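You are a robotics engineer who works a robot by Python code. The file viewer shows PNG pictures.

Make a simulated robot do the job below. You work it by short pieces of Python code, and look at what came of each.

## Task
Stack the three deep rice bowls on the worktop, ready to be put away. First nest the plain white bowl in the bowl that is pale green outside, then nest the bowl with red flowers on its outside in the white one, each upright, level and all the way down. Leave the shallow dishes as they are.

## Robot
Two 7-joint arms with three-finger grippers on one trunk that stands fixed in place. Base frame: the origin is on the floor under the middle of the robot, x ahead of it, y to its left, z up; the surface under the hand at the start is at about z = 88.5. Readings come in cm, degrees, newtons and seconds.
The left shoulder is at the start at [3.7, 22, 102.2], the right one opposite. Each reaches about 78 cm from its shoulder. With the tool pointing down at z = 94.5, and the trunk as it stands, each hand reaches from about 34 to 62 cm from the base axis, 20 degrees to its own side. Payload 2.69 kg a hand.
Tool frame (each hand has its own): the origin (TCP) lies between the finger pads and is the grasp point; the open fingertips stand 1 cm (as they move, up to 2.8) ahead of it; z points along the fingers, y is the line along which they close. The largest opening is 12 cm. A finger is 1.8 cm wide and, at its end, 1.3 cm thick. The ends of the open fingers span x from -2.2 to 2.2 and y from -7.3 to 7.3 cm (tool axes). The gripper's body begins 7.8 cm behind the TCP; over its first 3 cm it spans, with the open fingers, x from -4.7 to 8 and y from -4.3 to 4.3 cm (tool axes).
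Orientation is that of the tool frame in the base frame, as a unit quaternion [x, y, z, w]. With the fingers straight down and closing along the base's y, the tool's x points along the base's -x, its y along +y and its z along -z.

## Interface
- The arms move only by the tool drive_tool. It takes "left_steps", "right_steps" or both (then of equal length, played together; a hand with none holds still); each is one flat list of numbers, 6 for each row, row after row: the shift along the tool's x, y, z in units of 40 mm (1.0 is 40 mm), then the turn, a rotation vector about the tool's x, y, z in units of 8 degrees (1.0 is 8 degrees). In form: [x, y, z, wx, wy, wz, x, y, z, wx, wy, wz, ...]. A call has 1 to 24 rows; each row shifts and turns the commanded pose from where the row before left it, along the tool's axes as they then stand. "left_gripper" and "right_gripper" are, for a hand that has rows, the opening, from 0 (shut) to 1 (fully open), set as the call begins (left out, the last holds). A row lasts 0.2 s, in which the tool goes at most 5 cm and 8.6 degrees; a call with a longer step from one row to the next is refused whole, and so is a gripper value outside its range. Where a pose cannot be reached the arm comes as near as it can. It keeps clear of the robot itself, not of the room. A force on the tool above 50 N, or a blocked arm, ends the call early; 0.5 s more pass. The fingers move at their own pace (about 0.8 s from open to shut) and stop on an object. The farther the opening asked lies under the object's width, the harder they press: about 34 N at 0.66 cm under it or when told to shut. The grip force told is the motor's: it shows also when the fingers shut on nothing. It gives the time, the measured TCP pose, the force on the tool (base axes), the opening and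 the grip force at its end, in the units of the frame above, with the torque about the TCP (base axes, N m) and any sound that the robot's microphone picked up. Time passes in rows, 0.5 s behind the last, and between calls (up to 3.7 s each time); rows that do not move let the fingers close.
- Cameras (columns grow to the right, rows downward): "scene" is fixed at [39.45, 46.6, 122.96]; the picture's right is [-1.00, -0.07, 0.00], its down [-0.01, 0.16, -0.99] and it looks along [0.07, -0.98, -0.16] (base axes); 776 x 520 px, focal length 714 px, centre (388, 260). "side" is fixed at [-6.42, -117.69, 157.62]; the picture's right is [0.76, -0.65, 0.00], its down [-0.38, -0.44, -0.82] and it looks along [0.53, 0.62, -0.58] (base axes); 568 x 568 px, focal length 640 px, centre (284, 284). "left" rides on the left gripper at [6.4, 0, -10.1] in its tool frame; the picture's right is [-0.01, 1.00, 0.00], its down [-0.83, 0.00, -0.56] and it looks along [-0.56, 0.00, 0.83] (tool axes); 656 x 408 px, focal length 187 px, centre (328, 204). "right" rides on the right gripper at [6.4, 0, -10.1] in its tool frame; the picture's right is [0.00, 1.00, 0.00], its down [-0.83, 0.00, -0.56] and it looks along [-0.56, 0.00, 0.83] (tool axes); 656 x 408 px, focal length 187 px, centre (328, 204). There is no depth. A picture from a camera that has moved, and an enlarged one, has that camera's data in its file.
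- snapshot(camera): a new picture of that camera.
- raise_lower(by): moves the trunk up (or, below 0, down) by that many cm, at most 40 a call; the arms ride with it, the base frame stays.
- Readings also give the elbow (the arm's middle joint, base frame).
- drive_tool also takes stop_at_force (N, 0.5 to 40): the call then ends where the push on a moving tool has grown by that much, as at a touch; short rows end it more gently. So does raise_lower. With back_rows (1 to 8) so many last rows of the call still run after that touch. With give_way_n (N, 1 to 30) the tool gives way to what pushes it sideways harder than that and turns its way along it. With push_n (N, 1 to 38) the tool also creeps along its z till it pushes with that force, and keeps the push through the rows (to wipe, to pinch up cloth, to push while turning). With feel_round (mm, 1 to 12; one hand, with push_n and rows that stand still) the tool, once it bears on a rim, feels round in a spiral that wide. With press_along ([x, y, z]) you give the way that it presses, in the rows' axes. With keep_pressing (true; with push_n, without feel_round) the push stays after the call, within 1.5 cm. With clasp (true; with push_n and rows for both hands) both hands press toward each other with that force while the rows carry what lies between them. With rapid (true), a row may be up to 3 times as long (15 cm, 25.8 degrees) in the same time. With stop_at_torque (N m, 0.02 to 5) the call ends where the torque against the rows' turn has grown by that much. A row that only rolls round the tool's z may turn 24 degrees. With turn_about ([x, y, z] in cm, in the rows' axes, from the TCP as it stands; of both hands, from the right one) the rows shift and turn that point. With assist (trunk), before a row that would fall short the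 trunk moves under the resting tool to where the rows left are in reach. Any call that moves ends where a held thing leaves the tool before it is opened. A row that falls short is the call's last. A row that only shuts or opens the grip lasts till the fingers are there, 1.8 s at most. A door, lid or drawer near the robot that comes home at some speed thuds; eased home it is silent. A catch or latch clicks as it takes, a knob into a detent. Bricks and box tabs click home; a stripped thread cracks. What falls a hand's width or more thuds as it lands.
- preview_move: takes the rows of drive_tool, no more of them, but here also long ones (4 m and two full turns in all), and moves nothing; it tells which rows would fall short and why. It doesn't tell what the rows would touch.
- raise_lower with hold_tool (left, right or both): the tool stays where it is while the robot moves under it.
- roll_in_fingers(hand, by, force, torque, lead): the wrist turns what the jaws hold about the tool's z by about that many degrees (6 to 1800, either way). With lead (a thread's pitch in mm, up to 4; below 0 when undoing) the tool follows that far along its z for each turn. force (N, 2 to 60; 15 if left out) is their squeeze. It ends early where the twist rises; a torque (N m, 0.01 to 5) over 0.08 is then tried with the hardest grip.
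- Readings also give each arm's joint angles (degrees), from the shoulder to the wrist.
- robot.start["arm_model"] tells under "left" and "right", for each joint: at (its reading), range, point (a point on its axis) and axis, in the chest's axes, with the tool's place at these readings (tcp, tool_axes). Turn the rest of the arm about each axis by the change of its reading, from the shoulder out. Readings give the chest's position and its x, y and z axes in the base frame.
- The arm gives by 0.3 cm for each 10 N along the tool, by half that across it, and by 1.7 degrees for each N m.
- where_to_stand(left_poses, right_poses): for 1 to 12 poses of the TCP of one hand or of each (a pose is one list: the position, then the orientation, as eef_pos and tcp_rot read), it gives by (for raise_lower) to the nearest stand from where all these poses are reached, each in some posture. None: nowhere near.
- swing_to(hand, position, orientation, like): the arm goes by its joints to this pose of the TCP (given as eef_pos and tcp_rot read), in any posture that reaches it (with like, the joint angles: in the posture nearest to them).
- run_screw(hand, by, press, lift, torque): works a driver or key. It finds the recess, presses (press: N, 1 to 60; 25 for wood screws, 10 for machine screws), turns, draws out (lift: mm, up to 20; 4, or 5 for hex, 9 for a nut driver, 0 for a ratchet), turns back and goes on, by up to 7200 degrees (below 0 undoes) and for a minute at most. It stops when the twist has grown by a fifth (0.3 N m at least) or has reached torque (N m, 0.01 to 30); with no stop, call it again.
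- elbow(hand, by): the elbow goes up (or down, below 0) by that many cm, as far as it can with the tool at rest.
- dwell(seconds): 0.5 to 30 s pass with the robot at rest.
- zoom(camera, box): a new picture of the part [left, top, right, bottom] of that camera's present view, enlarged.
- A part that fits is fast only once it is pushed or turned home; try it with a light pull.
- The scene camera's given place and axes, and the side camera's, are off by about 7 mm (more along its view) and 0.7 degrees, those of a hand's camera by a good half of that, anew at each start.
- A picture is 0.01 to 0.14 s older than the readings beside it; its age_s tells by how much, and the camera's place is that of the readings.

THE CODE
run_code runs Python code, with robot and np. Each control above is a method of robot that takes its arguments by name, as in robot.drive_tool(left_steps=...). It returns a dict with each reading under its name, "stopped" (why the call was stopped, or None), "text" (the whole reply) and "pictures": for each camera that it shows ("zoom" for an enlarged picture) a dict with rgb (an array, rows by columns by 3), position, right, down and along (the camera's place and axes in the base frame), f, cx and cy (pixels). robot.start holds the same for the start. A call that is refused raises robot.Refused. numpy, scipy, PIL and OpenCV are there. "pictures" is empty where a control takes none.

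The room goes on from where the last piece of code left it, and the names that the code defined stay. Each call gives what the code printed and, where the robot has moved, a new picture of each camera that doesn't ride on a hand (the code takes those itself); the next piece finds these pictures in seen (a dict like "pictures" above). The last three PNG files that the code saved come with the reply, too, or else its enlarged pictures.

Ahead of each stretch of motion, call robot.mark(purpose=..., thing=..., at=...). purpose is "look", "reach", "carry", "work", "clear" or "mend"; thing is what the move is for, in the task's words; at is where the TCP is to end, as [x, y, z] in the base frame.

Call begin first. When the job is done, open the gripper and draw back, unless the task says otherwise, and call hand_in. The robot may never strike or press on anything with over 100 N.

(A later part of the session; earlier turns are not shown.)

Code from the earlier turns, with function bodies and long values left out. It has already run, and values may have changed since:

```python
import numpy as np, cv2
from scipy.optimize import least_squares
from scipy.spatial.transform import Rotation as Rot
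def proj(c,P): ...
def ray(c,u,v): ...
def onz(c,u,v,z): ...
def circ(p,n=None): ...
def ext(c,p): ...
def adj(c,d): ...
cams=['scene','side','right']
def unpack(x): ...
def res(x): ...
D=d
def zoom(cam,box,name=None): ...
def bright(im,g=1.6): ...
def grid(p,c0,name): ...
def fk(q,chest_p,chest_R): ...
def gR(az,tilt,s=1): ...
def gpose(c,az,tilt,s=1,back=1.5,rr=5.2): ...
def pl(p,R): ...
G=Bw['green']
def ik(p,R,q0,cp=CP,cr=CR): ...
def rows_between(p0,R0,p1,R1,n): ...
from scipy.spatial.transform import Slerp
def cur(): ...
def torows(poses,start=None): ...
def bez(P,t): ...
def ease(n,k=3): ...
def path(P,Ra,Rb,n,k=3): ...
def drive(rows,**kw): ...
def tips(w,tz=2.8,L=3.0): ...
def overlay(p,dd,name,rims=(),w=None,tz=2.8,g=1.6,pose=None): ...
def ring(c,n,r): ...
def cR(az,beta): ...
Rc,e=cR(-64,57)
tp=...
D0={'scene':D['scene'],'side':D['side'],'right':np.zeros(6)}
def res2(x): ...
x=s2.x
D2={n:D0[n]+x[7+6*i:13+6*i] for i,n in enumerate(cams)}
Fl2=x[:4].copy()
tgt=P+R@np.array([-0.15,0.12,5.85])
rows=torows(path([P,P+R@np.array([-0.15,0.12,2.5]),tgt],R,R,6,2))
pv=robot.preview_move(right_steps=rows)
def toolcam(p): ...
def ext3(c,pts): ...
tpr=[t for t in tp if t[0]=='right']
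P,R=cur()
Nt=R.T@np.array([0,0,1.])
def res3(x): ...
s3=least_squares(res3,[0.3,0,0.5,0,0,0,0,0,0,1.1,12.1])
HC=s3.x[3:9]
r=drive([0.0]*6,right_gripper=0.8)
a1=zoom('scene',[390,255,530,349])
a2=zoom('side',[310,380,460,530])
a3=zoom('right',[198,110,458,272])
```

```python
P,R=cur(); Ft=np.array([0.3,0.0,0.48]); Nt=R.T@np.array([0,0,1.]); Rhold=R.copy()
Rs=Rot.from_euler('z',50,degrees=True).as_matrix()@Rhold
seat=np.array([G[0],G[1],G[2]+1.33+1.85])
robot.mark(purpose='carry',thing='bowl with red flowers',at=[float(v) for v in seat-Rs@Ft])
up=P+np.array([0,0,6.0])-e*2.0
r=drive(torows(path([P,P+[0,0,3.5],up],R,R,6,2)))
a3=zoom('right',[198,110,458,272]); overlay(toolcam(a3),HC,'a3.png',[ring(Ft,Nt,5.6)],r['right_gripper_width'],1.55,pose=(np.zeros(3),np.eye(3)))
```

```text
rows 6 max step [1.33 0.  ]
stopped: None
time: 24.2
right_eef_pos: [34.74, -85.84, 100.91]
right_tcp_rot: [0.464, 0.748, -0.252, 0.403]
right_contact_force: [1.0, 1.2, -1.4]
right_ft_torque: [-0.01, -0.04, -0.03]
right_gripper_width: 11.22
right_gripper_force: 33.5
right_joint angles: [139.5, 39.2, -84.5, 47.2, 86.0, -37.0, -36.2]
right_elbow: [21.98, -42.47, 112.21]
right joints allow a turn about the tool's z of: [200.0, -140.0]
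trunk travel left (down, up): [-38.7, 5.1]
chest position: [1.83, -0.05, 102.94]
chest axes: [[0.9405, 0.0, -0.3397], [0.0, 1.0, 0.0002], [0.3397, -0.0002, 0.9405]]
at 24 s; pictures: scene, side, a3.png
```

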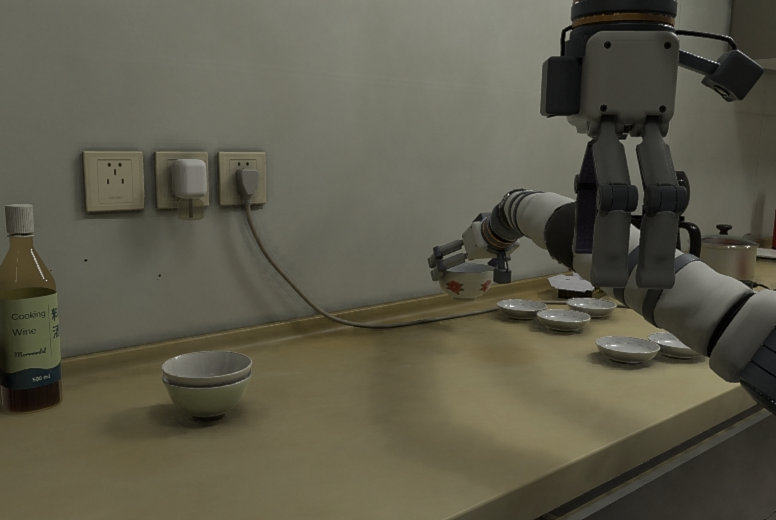

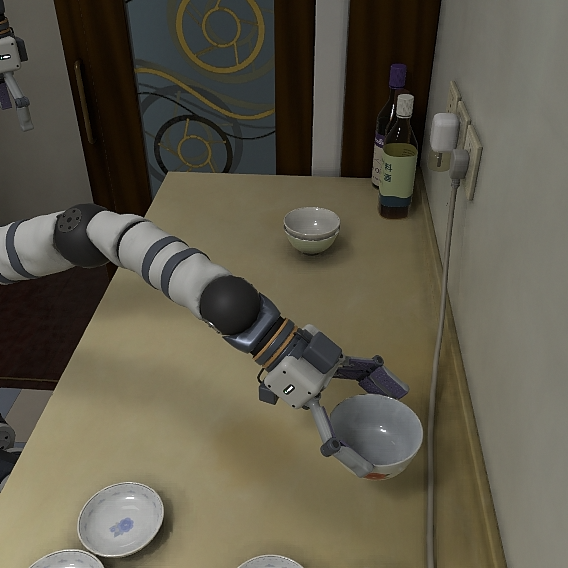

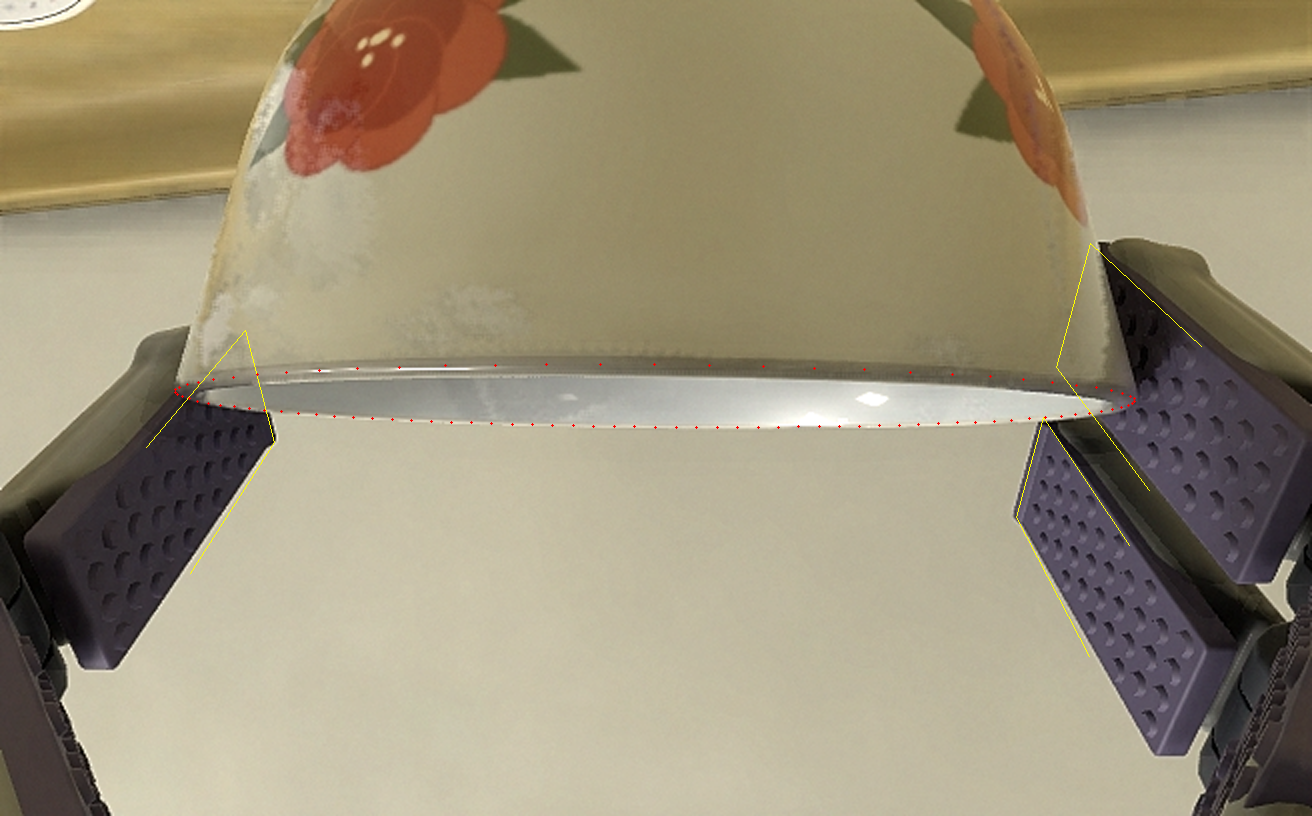

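```python
P,R=cur(); c0=P+R@Ft
end=seat+[0,0,1.6]
sl=Slerp([0,1],Rot.from_matrix([R,Rs])); poses=[]
zs=np.array([0,0.7,1.1,2,3,4,5.95]); rs=np.array([2.3,2.9,3.7,4.45,4.85,5.15,5.6])
for t in ease(24,4):
    c=bez([c0,[44,-74,104],[G[0]-3,G[1]-9,105],[G[0],G[1],106.5],[G[0],G[1],104],end],t)
    tt=min(1,t/0.8); Rr=sl(1-(1-tt)**1.5).as_matrix(); poses.append((c-Rr@Ft,Rr))
    off=np.linalg.norm(c[:2]-G[:2]); zl=(G[2]+1.45)-(c[2]-5.95)
    print(c.round(1),round(off,2),'foot above rim %.1f'%-zl if zl<0 else 'side clearance %.2f'%(5.25-off-np.interp(zl,zs,rs)))
rows=torows(poses); pv=robot.preview_move(right_steps=rows); print(pv['text'])
```

```text
[ 35.4 -85.3 100.6] 57.23 side clearance -54.87
[ 36.6 -83.7 101. ] 55.24 side clearance -52.53
[ 38.6 -81.1 101.6] 51.95 foot above rim 0.3
[ 41.5 -77.3 102.2] 47.17 foot above rim 0.9
[ 44.6 -73.3 102.8] 42.14 foot above rim 1.5
[ 47.6 -69.2 103.3] 37.03 foot above rim 2.0
[ 50.6 -65.1 103.7] 31.99 foot above rim 2.4
[ 53.4 -61.2 104.1] 27.16 foot above rim 2.8
[ 56.1 -57.5 104.4] 22.62 foot above rim 3.1
[ 58.4 -54.1 104.6] 18.46 foot above rim 3.3
[ 60.5 -51.  104.8] 14.71 foot above rim 3.5
[ 62.3 -48.2 104.8] 11.42 foot above rim 3.5
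[ 63.9 -45.8 104.8] 8.6 foot above rim 3.5
[ 65.1 -43.8 104.7] 6.25 foot above rim 3.4
[ 66.1 -42.2 104.4] 4.34 foot above rim 3.1
[ 66.8 -40.9 104.1] 2.84 foot above rim 2.8
[ 67.3 -39.9 103.6] 1.73 foot above rim 2.3
[ 67.7 -39.2 103. ] 0.95 foot above rim 1.7
[ 67.9 -38.7 102.3] 0.45 foot above rim 1.0
[ 68.  -38.5 101.4] 0.16 foot above rim 0.1
[ 68.1 -38.4 100.4] 0.03 side clearance 1.99
[ 68.1 -38.3  99.6] 0.0 side clearance 1.04
[ 68.1 -38.3  99. ] 0.0 side clearance 0.68
[ 68.1 -38.3  98.7] 0.0 side clearance 0.55
rows 24 max step [5.13 4.17]
every row is in reach
at 24 s; pictures: scene, side
```

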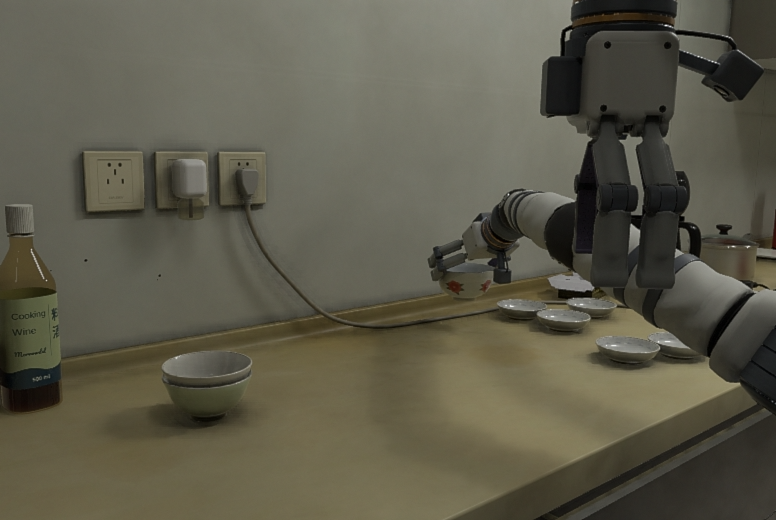

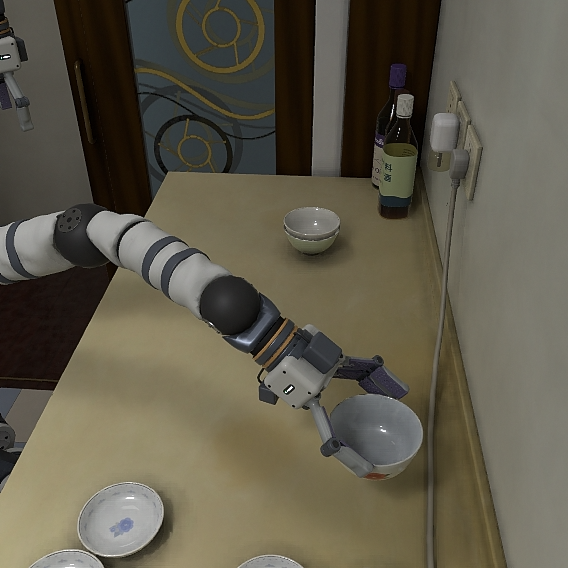

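```python
poses=[]
for t in ease(24,3):
    c=bez([c0,[39,-79,104],[G[0]-7,G[1]-15,105],[G[0],G[1],106.5],[G[0],G[1],104],end],t)
    Rr=sl(np.clip(np.linalg.norm(c[:2]-c0[:2])/np.linalg.norm(G[:2]-c0[:2]),0,1)).as_matrix(); poses.append((c-Rr@Ft,Rr))
print(np.array([p for p,_ in poses])[-10:].round(1))
rows=torows(poses); pv=robot.preview_move(right_steps=rows); print(pv['text'])
if 'every row' in pv['text']:
    r=drive(rows); print(poses[-1][0])
    Wn=np.array([G[0],G[1],G[2]+1.33,5.54]); rg=circ([*end,5.6])
    a1=zoom('scene',[140,305,300,412]); a2=zoom('side',[262,165,362,265]); a3=zoom('right',[198,110,458,272])
    overlay(a1,D['scene'],'a1.png',[rg,Wn]); overlay(a2,D['side'],'a2.png',[rg,Wn])
    overlay(toolcam(a3),HC,'a3.png',[ring(Ft,Nt,5.6),ring(Ft-Nt*(end[2]-Wn[2]),Nt,5.54)],pose=(np.zeros(3),np.eye(3)))
```

```text
[[ 64.7 -43.7 105. ]
 [ 65.7 -42.1 104.7]
 [ 66.5 -40.8 104.2]
 [ 67.  -39.8 103.7]
 [ 67.4 -39.1 103.1]
 [ 67.7 -38.6 102.3]
 [ 67.8 -38.4 101.4]
 [ 67.8 -38.3 100.3]
 [ 67.9 -38.3  99.6]
 [ 67.9 -38.3  99.2]]
rows 24 max step [4.6  3.93]
every row is in reach
stopped: None
time: 29.4
right_eef_pos: [68.11, -38.53, 99.05]
right_tcp_rot: [0.108, 0.873, -0.062, 0.472]
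right_contact_force: [-1.0, -0.5, -3.1]
right_ft_torque: [0.0, -0.01, 0.0]
right_gripper_width: 11.22
right_gripper_force: 34.2
right_joint angles: [139.3, -14.9, -57.5, 71.1, 101.4, -35.2, -58.6]
right_elbow: [29.69, -16.72, 114.6]
right joints allow a turn about the tool's z of: [230.0, -120.0]
trunk travel left (down, up): [-38.7, 5.1]
chest position: [1.8, -0.03, 102.71]
chest axes: [[0.9386, 0.0, -0.345], [0.0, 1.0, 0.0], [0.345, 0.0, 0.9386]]
[ 67.85046392 -38.2658663   99.18245139]
at 29 s; pictures: scene, side, a1.png, a2.png, a3.png
```

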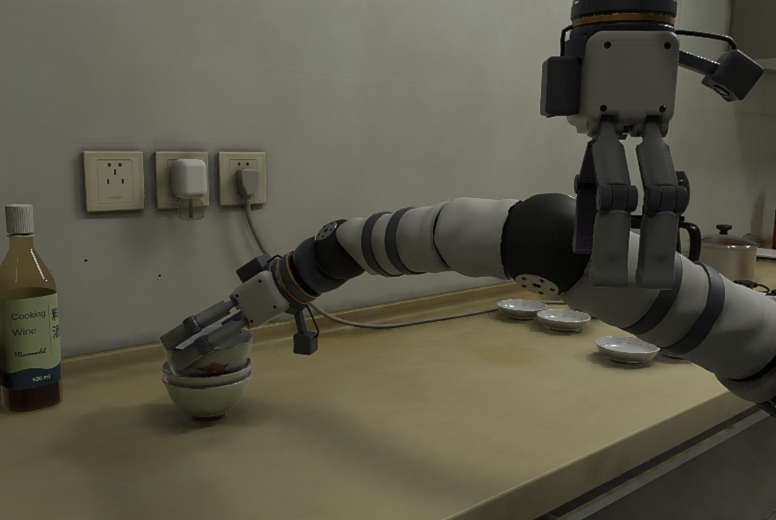

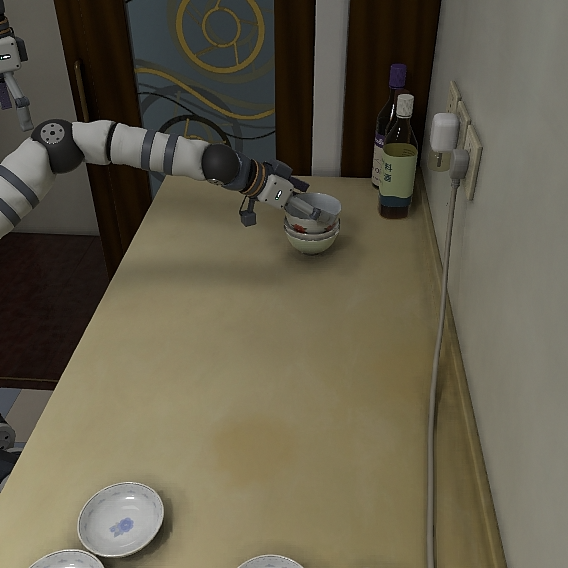

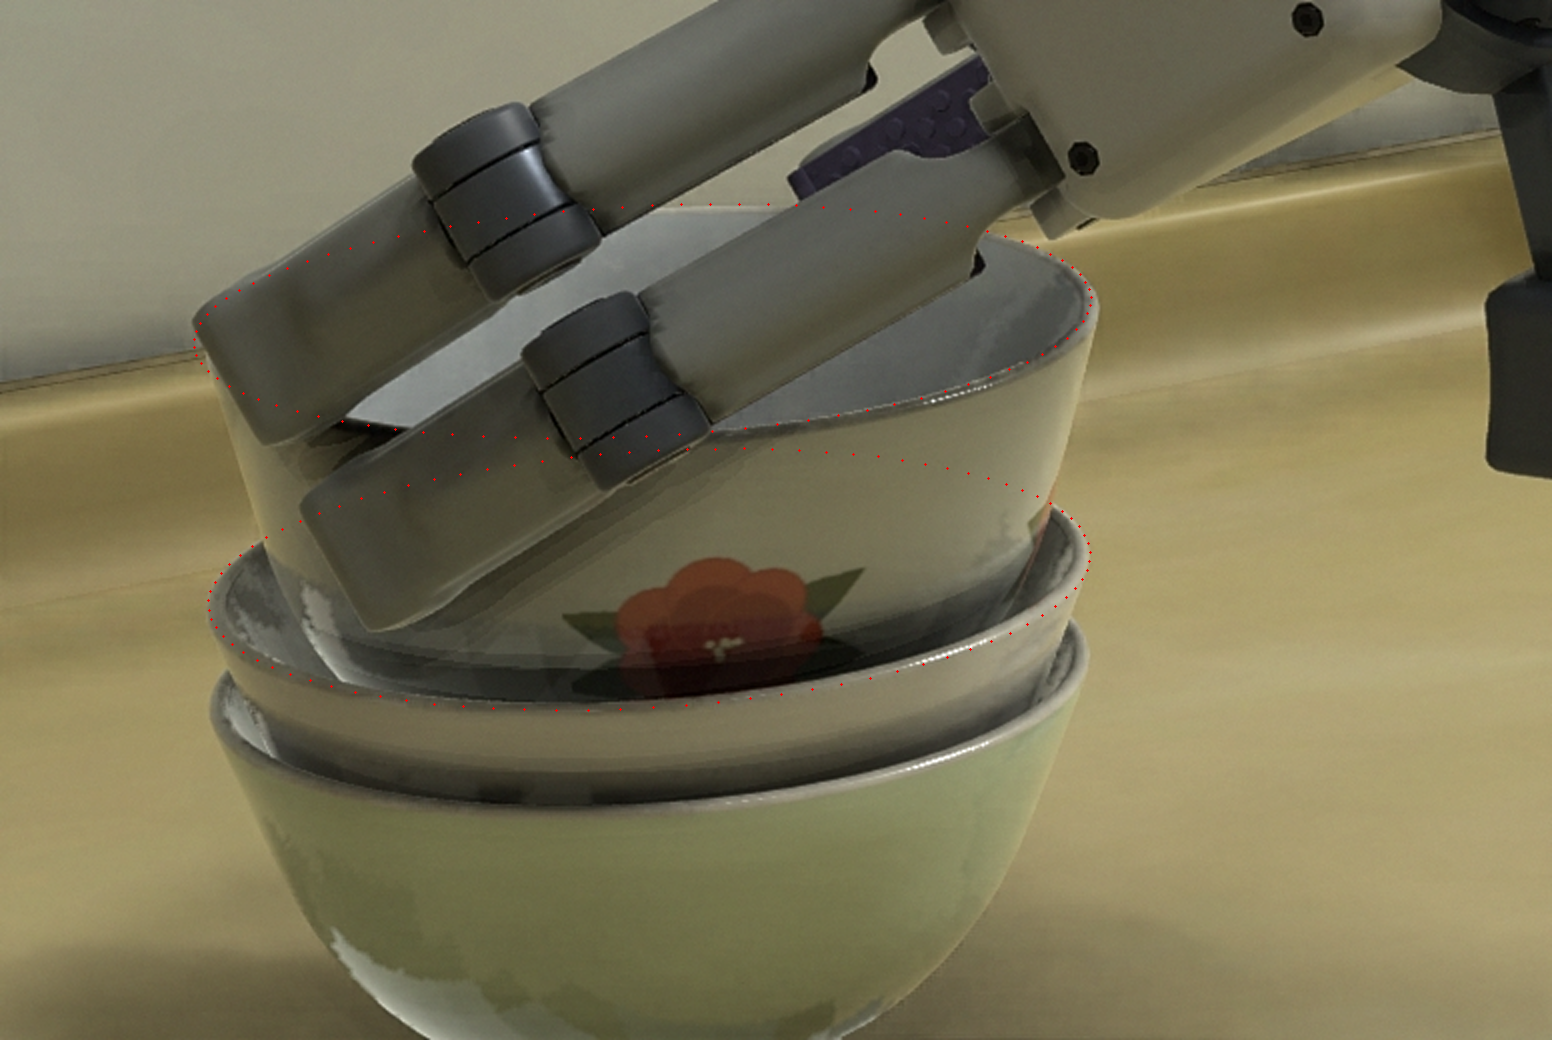

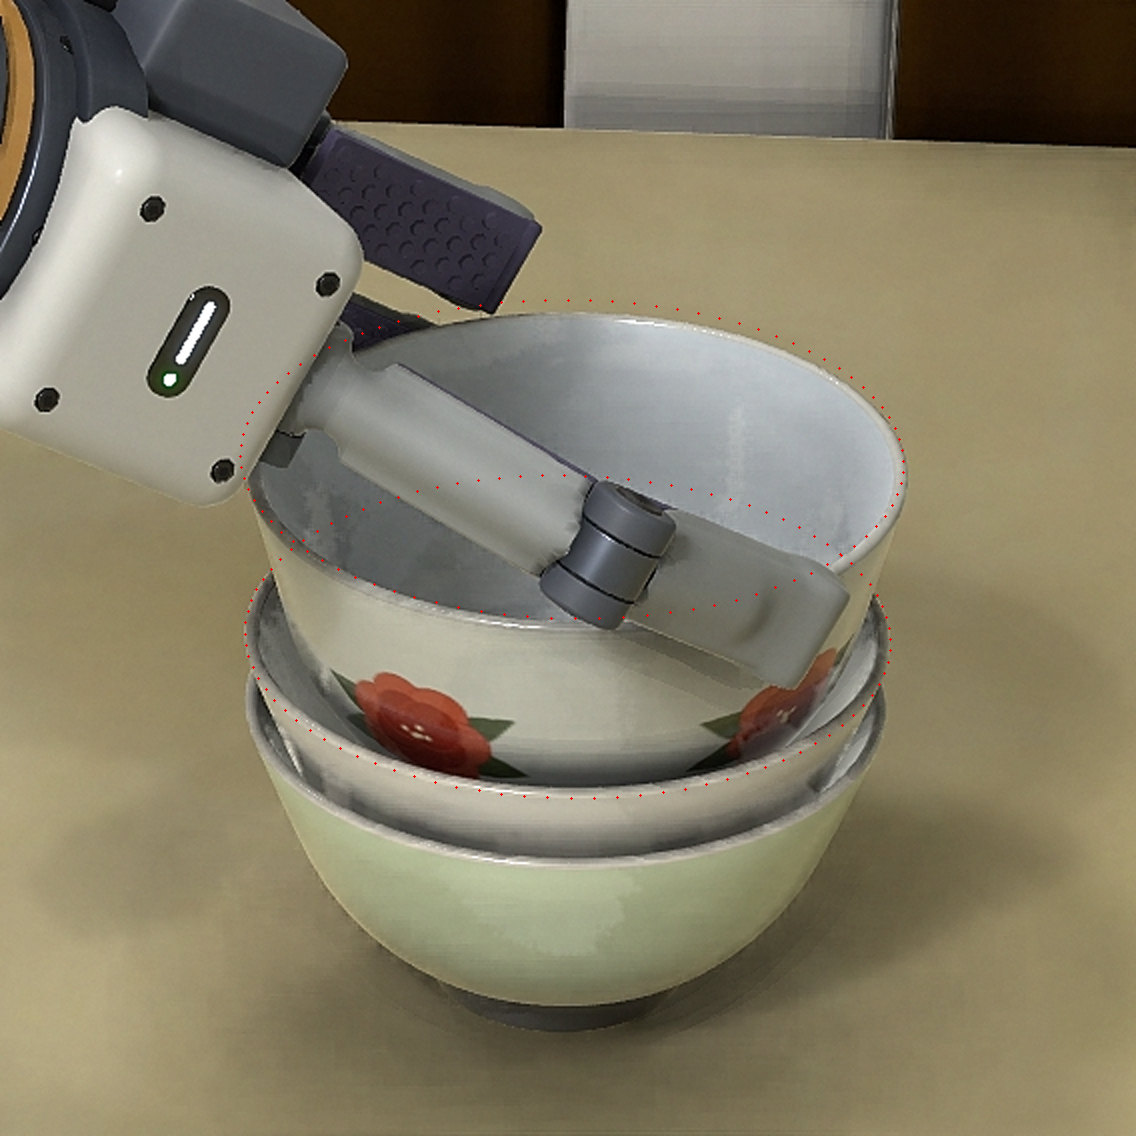

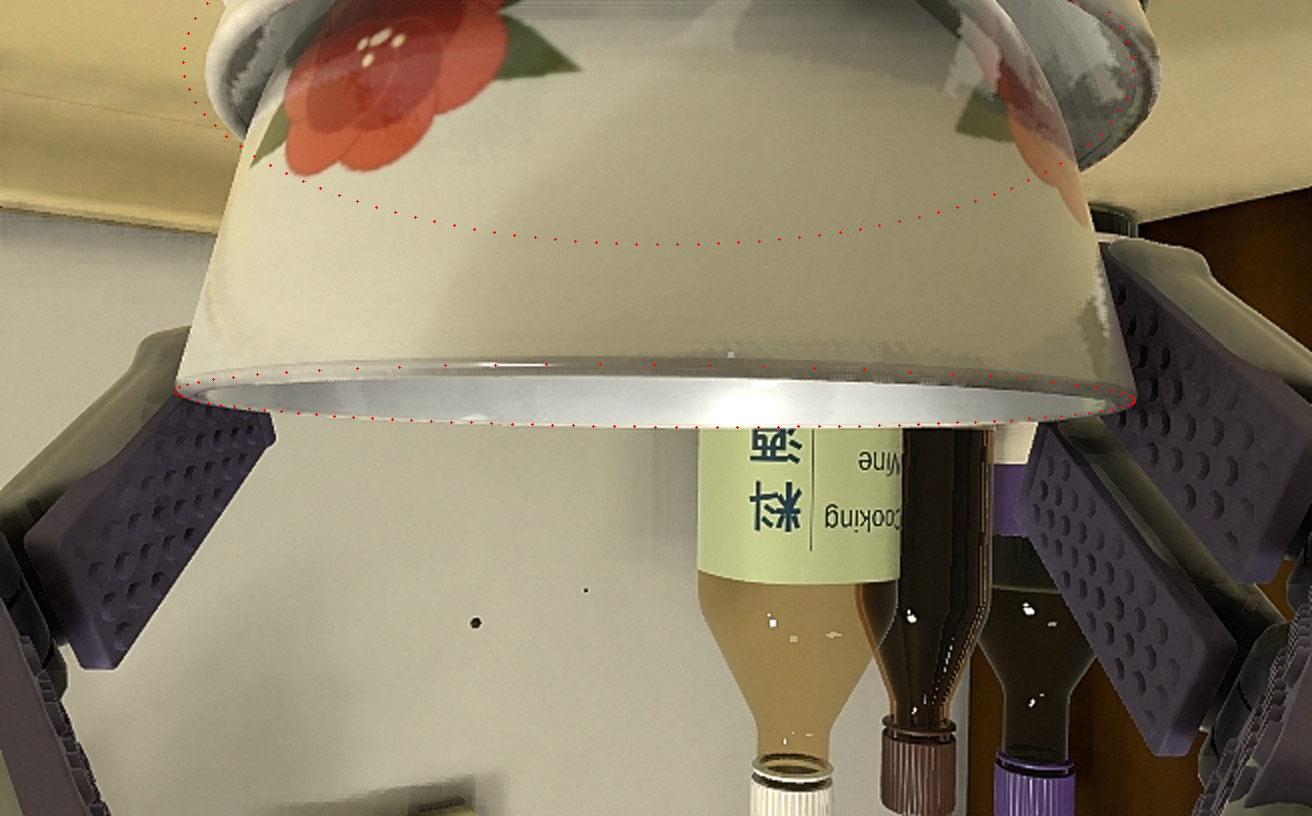

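```python
P,R=cur(); e2=np.array([R[0,2],R[1,2],0]); e2/=np.linalg.norm(e2)
lat=R[:,1]*0.31-e2*0.06
dz=np.cumsum([0.3,0.3,0.3]+[0.16]*8)
poses=[(P+lat*min(1,(i+1)/3)+[0,0,-v],R) for i,v in enumerate(dz)]
r=drive(torows(poses),stop_at_force=2.5)
rg=circ([*seat,5.6])
a1=zoom('scene',[140,305,300,412]); a2=zoom('side',[262,165,362,265]); a3=zoom('right',[198,110,458,272])
overlay(a1,D['scene'],'a1.png',[rg,Wn]); overlay(a2,D['side'],'a2.png',[rg,Wn])
overlay(toolcam(a3),HC,'a3.png',[ring(Ft,Nt,5.6),ring(Ft-Nt*1.85,Nt,5.54)],pose=(np.zeros(3),np.eye(3)))
```

```text
rows 11 max step [0.32 0.  ]
stopped: stopped in row 6 (right hand): the force on the tool changed by as much as was asked; the commanded pose now lies on the row's line, as far along as the tool got
time: 31.1
right_eef_pos: [68.25, -38.33, 97.88]
right_tcp_rot: [0.108, 0.873, -0.063, 0.472]
right_contact_force: [0.4, 0.8, 0.1]
right_ft_torque: [0.03, 0.0, -0.02]
right_gripper_width: 11.22
right_gripper_force: 34.2
right_joint angles: [138.7, -15.2, -56.4, 71.9, 103.3, -34.0, -60.6]
right_elbow: [29.84, -16.69, 114.26]
right joints allow a turn about the tool's z of: [230.0, -120.0]
trunk travel left (down, up): [-38.6, 5.2]
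chest position: [1.79, -0.03, 102.71]
chest axes: [[0.9386, 0.0, -0.3449], [0.0, 1.0, 0.0], [0.3449, 0.0, 0.9386]]
stopped in row 6 (right hand): the force on the tool changed by as much as was asked; the commanded pose now lies on the row's line, as far along as the tool got
at 31 s; pictures: scene, side, a1.png, a2.png, a3.png
```

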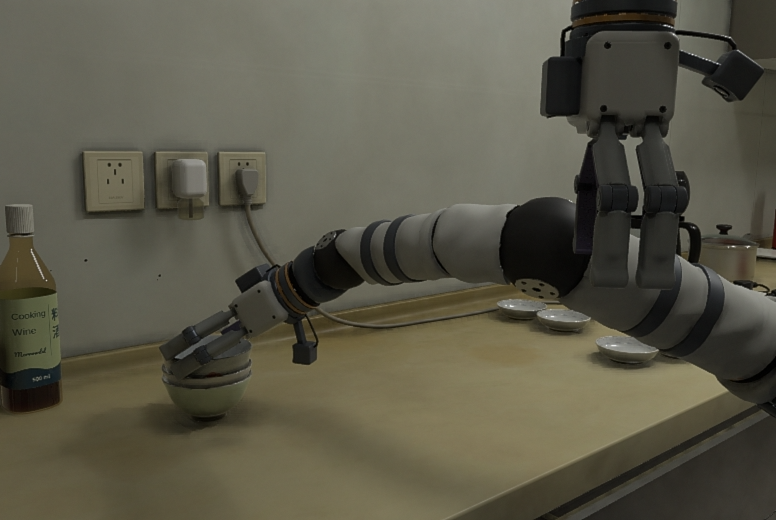

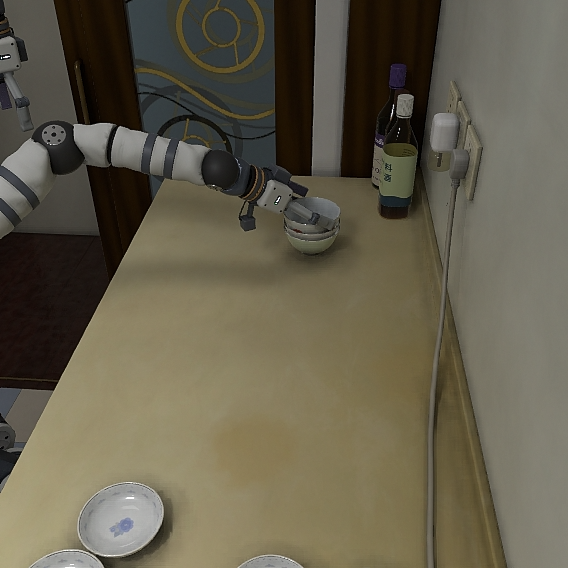

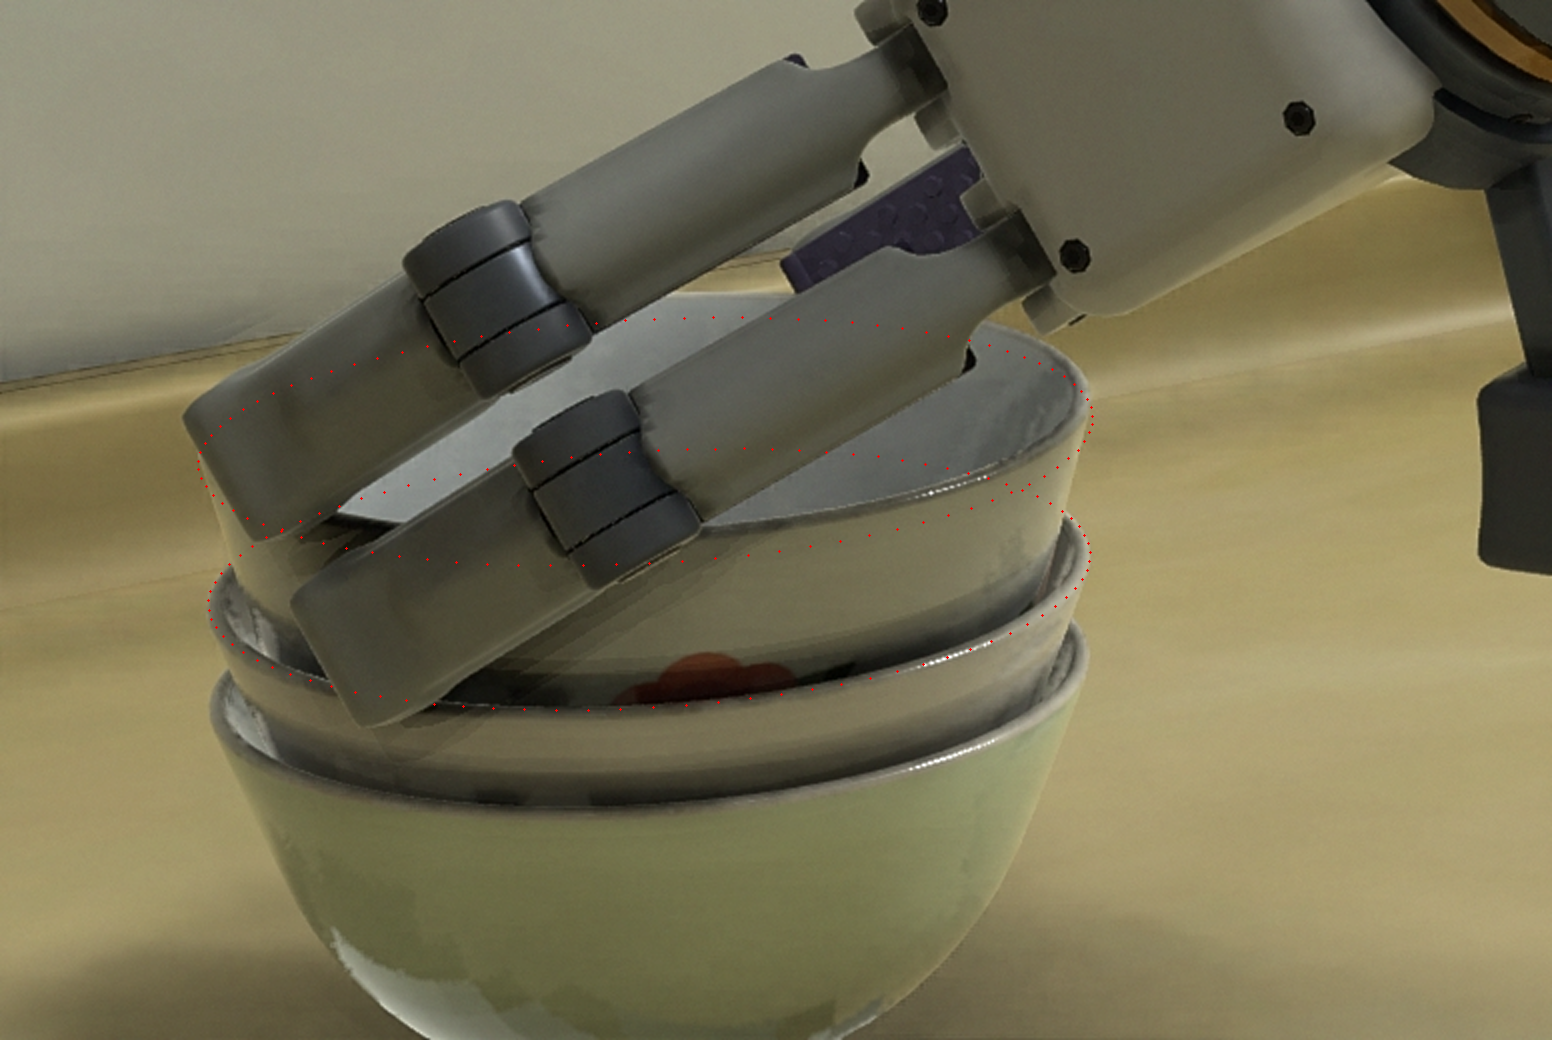

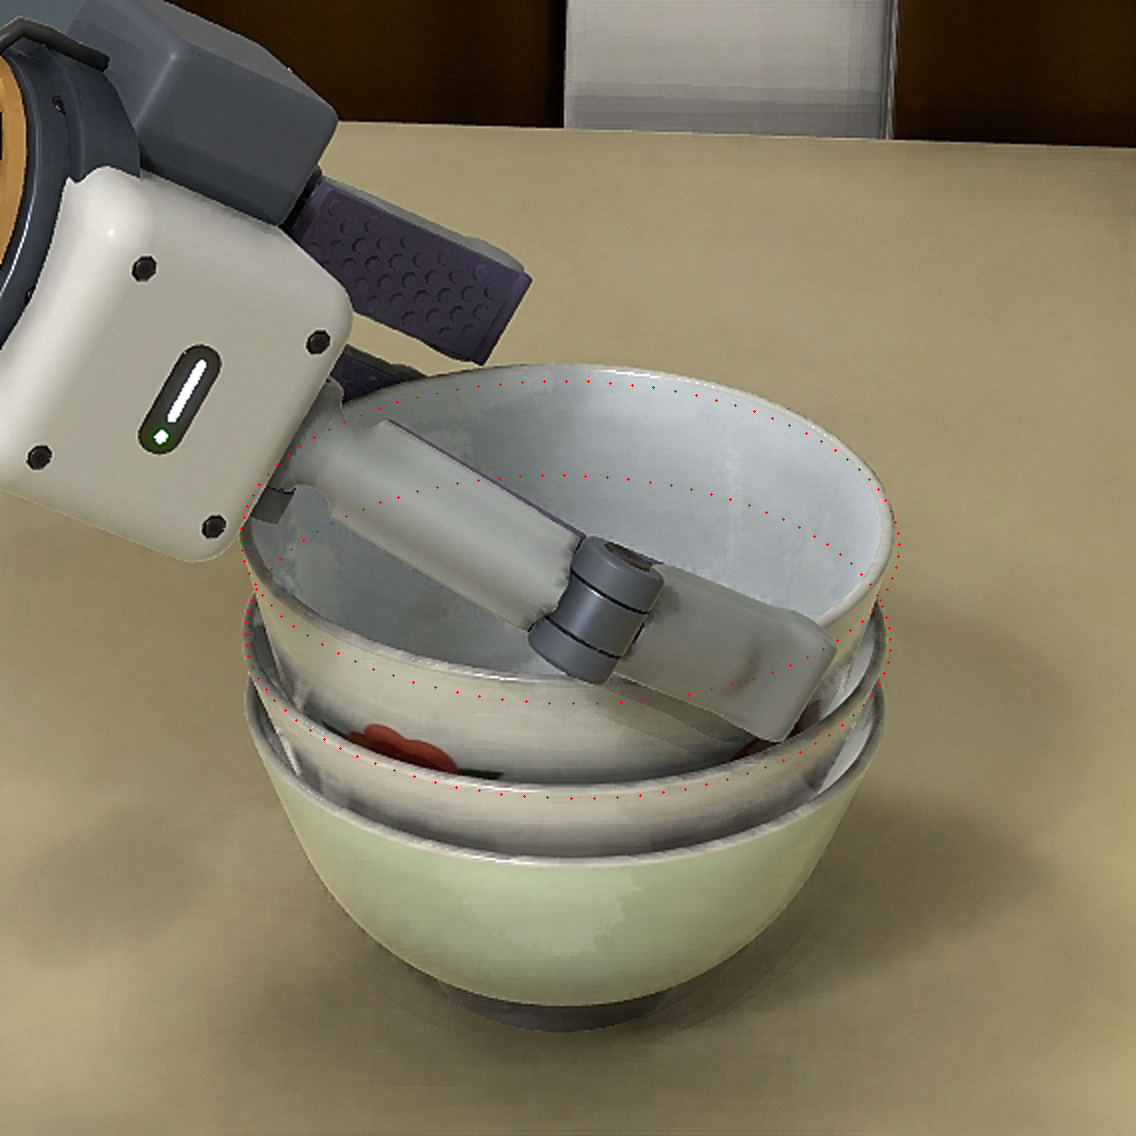

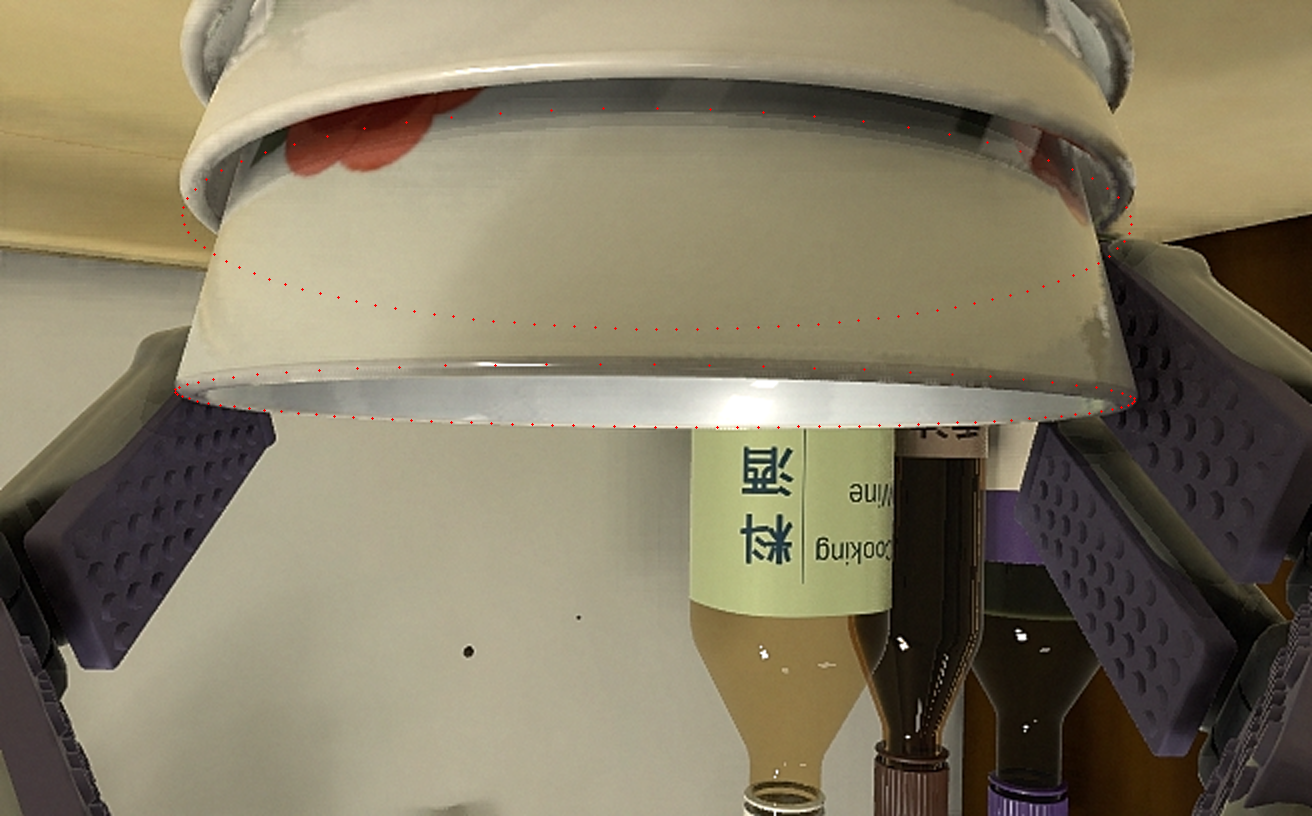

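```python
P,R=cur()
away=P-R[:,2]*12+np.array([0,0,7.0])
robot.mark(purpose='clear',thing='bowl with red flowers',at=[float(v) for v in away])
r=drive([0.0]*6,right_gripper=1.0)
rg=circ([G[0],G[1],Wn[2]+2.2,5.6])
a1=zoom('scene',[140,305,300,412]); a2=zoom('side',[262,165,362,265]); a3=zoom('right',[198,110,458,272])
overlay(a1,D['scene'],'a1.png',[rg,Wn]); overlay(a2,D['side'],'a2.png',[rg,Wn])
overlay(toolcam(a3),HC,'a3.png',[ring(Ft,Nt,5.6),ring(Ft-Nt*2.2,Nt,5.54)],pose=(np.zeros(3),np.eye(3)))
```

```text
stopped: None
time: 31.6
right_eef_pos: [68.25, -38.32, 97.85]
right_tcp_rot: [0.109, 0.873, -0.063, 0.471]
right_contact_force: [-0.4, -0.5, -0.2]
right_mean force: [0.3, -0.67, 0.46]
right_ft_torque: [0.01, 0.02, -0.03]
right_gripper_width: 11.99
right_gripper_force: 0.0
right_joint angles: [138.7, -15.2, -56.4, 71.9, 103.2, -34.1, -60.6]
right_elbow: [29.77, -16.53, 114.28]
right joints allow a turn about the tool's z of: [230.0, -120.0]
trunk travel left (down, up): [-38.6, 5.2]
chest position: [1.79, -0.03, 102.71]
chest axes: [[0.9386, 0.0, -0.3449], [0.0, 1.0, 0.0], [0.3449, 0.0, 0.9386]]
at 32 s; pictures: scene, side, a1.png, a2.png, a3.png
```

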